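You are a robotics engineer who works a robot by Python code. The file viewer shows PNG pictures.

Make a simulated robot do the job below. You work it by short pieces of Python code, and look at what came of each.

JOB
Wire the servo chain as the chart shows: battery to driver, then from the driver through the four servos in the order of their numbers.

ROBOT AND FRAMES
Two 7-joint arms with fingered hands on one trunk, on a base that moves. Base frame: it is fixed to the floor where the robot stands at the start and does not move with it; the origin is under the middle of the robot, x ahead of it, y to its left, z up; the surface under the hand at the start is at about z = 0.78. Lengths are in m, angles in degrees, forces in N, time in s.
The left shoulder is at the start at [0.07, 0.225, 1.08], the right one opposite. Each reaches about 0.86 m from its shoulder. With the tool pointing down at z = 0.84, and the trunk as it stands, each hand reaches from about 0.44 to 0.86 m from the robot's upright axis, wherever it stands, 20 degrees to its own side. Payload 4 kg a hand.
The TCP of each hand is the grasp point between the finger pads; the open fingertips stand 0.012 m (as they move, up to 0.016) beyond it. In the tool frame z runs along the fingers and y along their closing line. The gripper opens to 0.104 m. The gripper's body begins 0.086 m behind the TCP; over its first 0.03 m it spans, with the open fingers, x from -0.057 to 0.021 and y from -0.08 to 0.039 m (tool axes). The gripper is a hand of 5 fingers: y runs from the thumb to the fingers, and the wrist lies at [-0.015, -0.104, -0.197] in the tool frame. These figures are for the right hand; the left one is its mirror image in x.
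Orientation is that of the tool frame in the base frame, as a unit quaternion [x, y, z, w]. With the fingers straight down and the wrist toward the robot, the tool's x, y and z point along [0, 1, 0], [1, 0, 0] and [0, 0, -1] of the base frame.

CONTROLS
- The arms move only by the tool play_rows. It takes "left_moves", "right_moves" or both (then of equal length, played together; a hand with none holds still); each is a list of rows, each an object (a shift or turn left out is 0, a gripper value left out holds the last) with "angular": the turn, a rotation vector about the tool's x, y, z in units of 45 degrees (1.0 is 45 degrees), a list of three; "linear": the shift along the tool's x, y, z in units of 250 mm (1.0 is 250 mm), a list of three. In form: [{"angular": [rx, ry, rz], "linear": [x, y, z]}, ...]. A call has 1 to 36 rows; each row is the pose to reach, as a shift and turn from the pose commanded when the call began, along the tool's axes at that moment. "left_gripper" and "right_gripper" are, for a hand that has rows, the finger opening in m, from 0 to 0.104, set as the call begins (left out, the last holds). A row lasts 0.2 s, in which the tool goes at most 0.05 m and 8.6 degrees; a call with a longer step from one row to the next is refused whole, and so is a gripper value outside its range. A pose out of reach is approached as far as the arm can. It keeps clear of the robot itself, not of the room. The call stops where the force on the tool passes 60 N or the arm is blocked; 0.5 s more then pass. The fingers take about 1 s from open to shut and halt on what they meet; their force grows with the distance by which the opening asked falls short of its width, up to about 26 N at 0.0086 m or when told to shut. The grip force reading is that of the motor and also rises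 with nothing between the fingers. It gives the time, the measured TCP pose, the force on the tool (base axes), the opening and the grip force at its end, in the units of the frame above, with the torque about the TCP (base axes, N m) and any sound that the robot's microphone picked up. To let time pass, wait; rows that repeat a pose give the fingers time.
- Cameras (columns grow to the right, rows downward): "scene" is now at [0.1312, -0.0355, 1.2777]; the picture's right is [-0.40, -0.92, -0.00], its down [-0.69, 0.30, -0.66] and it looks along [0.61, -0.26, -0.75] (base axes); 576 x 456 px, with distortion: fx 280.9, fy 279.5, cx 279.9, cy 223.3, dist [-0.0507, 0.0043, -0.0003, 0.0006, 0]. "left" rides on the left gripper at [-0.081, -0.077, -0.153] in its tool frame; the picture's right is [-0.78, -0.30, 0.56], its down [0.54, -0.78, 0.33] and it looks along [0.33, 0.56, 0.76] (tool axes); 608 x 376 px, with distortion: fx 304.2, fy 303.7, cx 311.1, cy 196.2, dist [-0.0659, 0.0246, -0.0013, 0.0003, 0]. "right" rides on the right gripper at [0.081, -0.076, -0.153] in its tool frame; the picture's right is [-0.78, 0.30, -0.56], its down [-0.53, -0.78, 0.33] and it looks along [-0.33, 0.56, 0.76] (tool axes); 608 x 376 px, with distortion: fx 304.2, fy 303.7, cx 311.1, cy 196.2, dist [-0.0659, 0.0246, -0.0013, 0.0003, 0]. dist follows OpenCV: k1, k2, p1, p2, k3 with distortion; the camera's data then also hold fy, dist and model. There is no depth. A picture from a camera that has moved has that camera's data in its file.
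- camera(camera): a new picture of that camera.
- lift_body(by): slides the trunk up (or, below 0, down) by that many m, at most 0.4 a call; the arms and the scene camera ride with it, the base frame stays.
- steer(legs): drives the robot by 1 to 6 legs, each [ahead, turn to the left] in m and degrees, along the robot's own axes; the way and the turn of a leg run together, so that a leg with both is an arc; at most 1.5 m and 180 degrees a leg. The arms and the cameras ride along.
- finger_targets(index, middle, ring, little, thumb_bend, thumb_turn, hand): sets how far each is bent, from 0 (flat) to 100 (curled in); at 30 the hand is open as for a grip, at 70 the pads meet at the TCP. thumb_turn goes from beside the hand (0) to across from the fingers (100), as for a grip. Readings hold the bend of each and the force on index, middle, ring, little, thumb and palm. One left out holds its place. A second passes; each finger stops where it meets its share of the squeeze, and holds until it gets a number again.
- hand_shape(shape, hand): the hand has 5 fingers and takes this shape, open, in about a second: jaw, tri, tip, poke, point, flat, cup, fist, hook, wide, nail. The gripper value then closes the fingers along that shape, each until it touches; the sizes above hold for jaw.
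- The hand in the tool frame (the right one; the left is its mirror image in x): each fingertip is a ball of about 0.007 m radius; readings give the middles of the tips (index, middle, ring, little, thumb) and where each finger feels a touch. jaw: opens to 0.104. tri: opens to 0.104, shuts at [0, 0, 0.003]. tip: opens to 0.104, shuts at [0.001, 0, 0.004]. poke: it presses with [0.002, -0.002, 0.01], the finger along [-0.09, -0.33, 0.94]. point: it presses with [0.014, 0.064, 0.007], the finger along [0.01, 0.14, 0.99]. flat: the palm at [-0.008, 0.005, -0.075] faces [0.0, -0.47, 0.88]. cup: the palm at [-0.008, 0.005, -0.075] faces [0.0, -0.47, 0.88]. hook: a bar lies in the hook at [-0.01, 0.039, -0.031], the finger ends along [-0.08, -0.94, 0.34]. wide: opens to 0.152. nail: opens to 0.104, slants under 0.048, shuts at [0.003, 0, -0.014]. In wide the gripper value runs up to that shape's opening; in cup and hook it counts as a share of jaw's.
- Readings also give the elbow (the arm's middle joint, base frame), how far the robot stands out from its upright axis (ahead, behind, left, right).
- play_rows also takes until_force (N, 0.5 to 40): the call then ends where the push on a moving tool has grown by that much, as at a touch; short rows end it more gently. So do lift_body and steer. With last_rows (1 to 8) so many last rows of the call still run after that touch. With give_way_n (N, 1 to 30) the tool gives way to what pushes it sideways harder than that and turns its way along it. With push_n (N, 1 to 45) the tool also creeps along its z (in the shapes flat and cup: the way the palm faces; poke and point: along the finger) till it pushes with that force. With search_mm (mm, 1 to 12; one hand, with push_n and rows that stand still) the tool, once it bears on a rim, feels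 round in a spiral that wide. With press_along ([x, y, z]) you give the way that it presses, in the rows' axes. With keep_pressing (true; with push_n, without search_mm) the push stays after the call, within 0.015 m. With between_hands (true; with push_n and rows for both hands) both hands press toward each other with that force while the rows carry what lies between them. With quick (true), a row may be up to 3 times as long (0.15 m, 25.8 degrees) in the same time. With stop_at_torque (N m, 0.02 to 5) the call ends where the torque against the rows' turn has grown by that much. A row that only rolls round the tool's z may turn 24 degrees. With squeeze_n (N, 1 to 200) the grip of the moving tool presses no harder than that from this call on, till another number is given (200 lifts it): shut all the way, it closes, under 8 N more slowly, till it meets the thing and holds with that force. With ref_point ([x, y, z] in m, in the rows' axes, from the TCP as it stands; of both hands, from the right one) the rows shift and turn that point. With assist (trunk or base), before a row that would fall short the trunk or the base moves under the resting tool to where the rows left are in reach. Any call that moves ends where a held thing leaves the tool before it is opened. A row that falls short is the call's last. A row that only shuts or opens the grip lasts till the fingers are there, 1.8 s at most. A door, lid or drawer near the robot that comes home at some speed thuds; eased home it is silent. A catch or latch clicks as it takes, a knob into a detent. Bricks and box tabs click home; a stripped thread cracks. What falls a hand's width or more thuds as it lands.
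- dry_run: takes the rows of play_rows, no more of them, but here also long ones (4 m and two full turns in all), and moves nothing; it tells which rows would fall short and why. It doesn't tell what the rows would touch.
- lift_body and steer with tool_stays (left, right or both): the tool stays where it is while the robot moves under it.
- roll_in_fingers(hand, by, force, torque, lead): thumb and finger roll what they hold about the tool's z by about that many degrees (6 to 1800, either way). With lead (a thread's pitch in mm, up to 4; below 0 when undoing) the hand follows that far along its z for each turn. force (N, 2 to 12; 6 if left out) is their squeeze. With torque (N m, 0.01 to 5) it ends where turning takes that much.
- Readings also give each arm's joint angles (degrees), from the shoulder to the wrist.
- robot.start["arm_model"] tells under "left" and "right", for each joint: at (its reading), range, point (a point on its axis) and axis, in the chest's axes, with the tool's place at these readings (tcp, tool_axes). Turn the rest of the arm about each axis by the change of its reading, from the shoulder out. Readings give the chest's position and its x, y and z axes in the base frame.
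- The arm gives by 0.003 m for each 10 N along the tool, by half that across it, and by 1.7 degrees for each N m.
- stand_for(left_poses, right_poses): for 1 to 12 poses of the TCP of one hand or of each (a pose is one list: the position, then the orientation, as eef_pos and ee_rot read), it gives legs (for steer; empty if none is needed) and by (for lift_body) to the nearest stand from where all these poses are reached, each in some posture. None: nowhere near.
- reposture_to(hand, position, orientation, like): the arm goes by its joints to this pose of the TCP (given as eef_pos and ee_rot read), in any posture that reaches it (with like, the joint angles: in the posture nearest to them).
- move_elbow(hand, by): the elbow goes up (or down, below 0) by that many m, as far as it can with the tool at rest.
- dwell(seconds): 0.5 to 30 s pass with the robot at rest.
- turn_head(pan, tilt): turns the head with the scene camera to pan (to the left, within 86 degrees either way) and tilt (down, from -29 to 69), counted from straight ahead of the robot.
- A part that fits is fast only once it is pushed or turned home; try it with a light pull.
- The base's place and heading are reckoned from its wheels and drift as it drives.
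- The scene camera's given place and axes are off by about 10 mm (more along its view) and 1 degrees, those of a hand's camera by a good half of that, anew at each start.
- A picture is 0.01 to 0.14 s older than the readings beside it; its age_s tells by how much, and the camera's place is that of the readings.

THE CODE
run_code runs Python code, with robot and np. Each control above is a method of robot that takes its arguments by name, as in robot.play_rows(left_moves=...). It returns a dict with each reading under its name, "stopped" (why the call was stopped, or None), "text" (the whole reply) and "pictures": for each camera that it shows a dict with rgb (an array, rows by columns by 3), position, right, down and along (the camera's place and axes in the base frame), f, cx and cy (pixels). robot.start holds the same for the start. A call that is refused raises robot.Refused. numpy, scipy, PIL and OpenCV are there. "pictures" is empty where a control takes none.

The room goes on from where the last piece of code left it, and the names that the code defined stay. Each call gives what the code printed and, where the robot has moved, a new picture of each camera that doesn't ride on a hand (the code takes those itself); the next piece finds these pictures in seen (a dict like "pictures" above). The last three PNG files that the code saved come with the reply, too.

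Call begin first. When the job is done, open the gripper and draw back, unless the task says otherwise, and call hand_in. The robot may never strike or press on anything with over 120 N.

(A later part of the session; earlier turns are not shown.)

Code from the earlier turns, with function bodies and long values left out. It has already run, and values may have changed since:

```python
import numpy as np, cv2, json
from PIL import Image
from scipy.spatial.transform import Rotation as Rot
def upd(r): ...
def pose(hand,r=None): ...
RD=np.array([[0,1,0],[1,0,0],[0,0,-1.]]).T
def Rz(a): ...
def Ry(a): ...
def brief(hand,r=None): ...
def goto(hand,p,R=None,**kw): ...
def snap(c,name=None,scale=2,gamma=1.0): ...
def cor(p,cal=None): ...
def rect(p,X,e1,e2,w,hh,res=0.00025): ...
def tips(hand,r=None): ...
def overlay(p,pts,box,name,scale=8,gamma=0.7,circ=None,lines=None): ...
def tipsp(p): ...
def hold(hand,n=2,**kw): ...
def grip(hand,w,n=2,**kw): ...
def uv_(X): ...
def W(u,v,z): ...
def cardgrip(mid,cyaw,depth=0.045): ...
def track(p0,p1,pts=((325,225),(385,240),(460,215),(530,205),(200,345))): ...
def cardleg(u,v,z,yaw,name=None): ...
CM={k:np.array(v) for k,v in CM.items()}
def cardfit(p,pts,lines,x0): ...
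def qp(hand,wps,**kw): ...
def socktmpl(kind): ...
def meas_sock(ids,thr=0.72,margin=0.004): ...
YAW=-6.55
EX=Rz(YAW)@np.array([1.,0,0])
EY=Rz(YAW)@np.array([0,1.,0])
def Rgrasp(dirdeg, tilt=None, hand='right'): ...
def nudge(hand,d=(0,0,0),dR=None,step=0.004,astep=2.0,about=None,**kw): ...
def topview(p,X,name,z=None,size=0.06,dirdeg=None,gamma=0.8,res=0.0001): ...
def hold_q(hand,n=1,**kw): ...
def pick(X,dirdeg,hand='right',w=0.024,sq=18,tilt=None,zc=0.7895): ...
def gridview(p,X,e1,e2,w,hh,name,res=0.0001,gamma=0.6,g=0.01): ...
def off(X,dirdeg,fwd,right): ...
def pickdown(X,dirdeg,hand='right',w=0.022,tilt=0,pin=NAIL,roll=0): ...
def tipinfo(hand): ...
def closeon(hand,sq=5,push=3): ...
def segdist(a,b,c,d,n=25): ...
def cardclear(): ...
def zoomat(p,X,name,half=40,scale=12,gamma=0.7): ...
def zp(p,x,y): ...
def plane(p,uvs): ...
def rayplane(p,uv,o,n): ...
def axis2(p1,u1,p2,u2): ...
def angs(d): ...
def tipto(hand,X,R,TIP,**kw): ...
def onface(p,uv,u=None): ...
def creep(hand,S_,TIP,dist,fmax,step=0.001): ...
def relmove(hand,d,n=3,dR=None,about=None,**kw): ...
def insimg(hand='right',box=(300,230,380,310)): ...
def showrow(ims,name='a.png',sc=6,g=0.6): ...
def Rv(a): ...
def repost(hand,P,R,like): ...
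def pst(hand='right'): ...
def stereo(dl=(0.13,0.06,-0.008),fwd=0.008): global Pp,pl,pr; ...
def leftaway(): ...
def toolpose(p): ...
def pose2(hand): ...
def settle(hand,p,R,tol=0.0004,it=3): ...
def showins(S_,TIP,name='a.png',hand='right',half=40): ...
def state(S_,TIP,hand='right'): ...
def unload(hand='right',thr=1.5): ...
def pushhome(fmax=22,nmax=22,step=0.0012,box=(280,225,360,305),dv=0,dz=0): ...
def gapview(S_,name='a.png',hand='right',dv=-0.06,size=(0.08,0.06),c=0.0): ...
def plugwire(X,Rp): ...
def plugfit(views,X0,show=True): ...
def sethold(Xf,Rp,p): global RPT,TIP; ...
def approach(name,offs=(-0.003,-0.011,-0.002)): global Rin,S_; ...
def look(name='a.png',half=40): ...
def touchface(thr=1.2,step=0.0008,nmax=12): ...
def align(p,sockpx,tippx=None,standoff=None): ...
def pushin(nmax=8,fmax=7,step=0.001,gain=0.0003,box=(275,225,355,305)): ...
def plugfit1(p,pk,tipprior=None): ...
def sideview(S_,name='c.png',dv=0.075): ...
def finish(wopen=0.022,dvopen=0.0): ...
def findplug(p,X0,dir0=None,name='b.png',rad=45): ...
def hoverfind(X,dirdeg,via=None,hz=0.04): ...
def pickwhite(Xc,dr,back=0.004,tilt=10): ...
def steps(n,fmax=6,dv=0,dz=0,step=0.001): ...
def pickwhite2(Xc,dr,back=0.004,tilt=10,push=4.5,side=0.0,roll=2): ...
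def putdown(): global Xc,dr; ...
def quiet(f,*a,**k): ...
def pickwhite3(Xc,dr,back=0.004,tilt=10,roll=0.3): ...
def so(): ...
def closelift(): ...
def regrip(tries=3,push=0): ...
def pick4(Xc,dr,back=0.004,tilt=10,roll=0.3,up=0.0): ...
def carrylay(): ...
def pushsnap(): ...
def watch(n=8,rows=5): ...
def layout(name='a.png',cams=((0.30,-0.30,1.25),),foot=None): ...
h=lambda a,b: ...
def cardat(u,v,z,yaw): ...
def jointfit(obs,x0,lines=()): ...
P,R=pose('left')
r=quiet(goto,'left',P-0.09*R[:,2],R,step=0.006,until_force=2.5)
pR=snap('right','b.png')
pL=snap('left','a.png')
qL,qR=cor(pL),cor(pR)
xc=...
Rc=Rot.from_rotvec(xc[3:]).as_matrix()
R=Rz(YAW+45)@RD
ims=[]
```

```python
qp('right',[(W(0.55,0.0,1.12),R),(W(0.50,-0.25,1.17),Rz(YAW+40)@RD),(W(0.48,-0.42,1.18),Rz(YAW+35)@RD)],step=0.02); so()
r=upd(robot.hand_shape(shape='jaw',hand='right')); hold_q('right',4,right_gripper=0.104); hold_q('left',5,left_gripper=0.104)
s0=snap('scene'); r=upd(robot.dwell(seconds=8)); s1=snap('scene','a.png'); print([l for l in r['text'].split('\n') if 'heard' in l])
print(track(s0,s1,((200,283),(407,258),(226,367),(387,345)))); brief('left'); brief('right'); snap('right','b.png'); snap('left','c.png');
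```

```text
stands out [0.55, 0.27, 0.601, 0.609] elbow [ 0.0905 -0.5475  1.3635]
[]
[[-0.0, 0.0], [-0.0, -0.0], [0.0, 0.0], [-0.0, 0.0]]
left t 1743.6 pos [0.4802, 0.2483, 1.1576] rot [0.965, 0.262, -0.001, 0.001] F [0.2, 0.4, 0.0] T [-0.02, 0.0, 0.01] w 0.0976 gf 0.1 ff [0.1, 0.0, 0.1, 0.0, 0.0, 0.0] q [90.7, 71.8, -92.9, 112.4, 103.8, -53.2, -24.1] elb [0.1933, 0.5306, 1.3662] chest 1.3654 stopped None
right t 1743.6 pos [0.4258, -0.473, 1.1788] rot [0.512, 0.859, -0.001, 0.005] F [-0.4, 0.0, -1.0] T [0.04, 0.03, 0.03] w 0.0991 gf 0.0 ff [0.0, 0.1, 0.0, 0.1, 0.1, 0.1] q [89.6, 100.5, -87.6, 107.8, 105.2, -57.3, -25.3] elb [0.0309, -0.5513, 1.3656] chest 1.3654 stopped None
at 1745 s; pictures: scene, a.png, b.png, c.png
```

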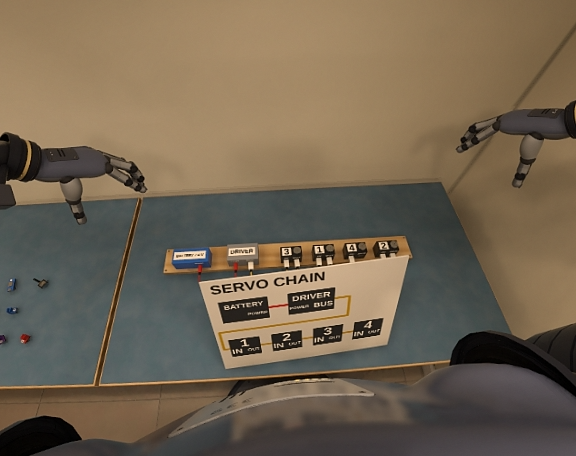

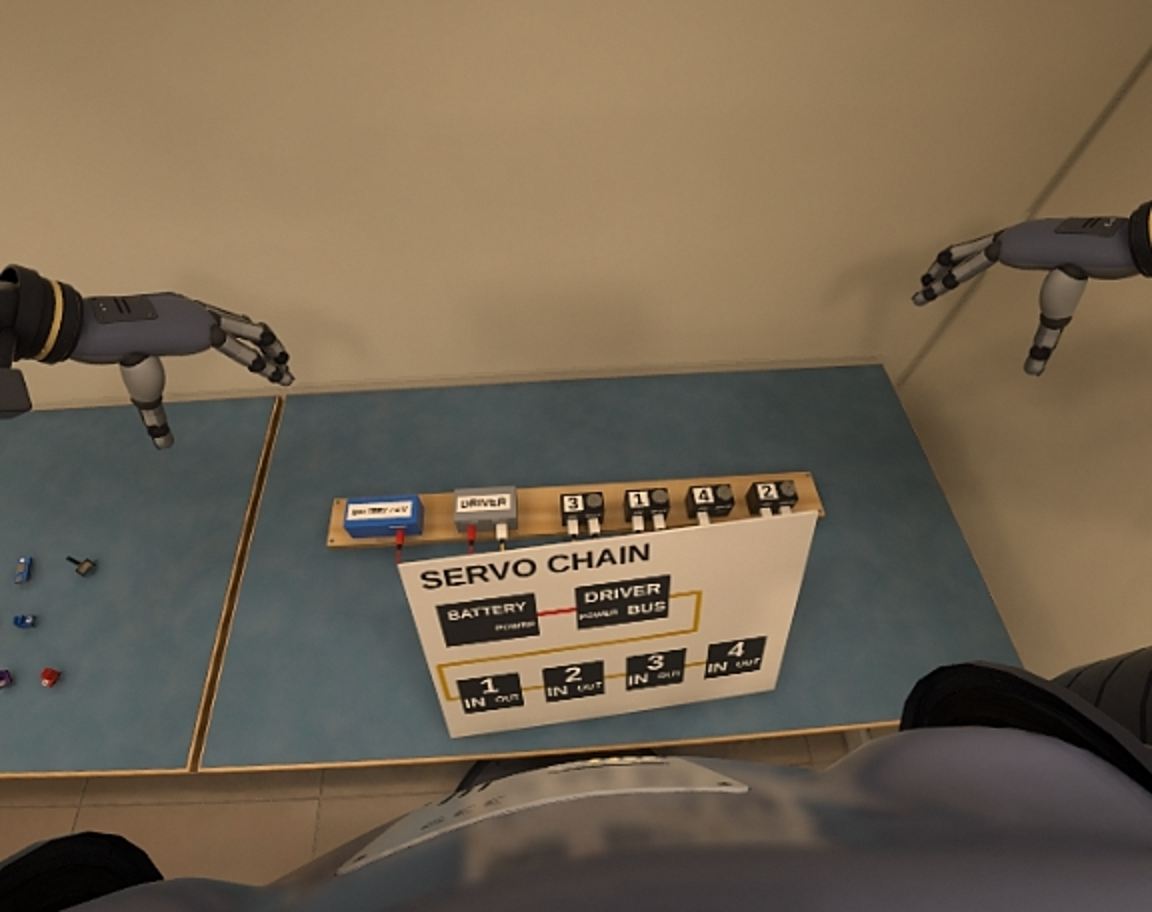

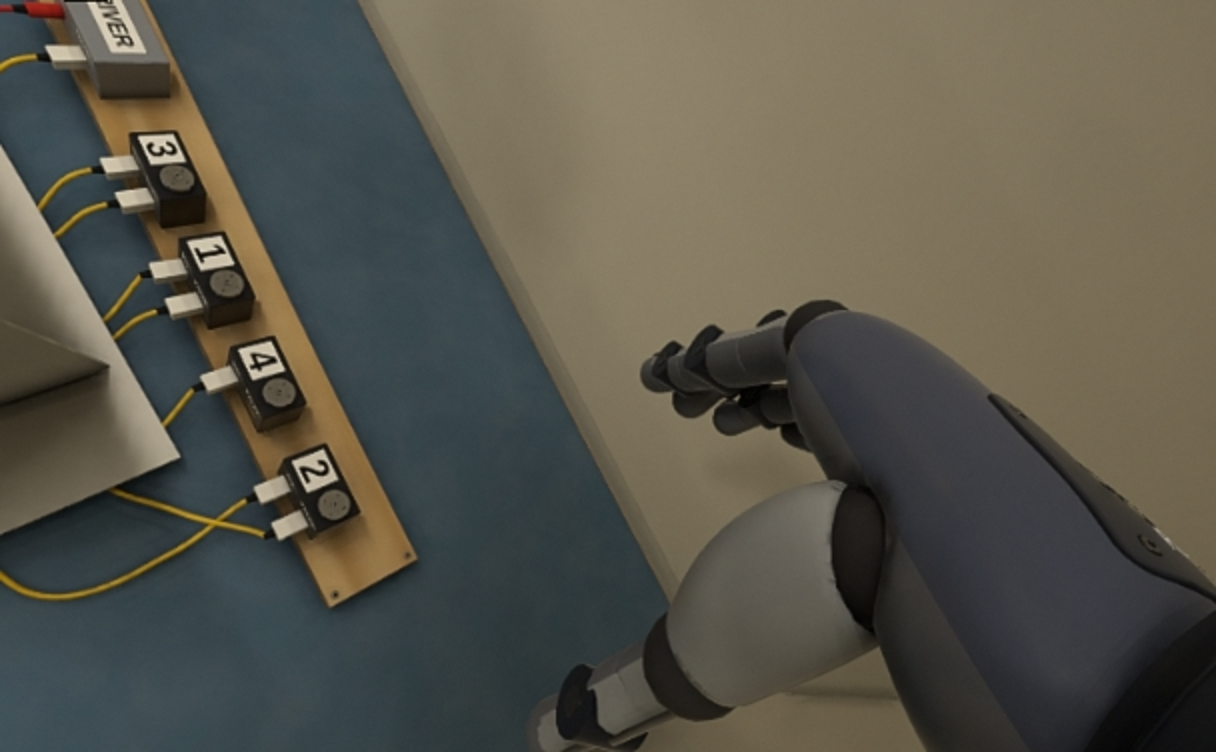

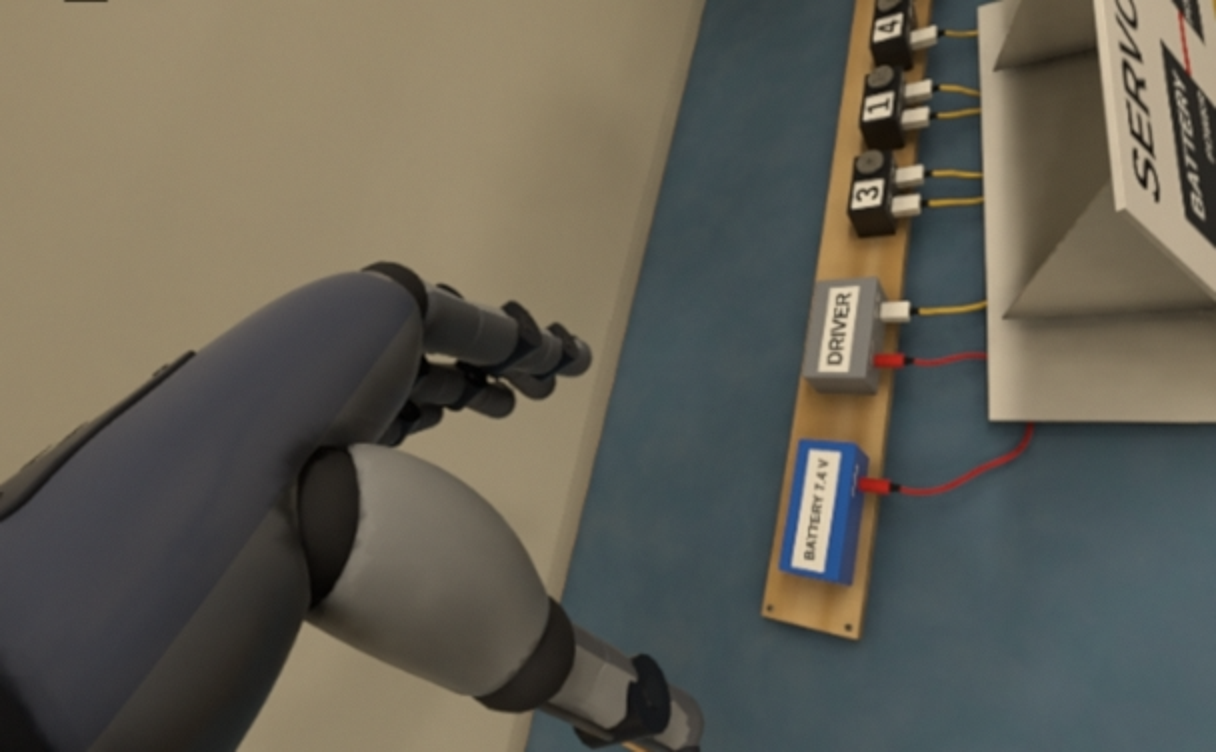

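Request:
hand_in()

```text
Handed in.
```

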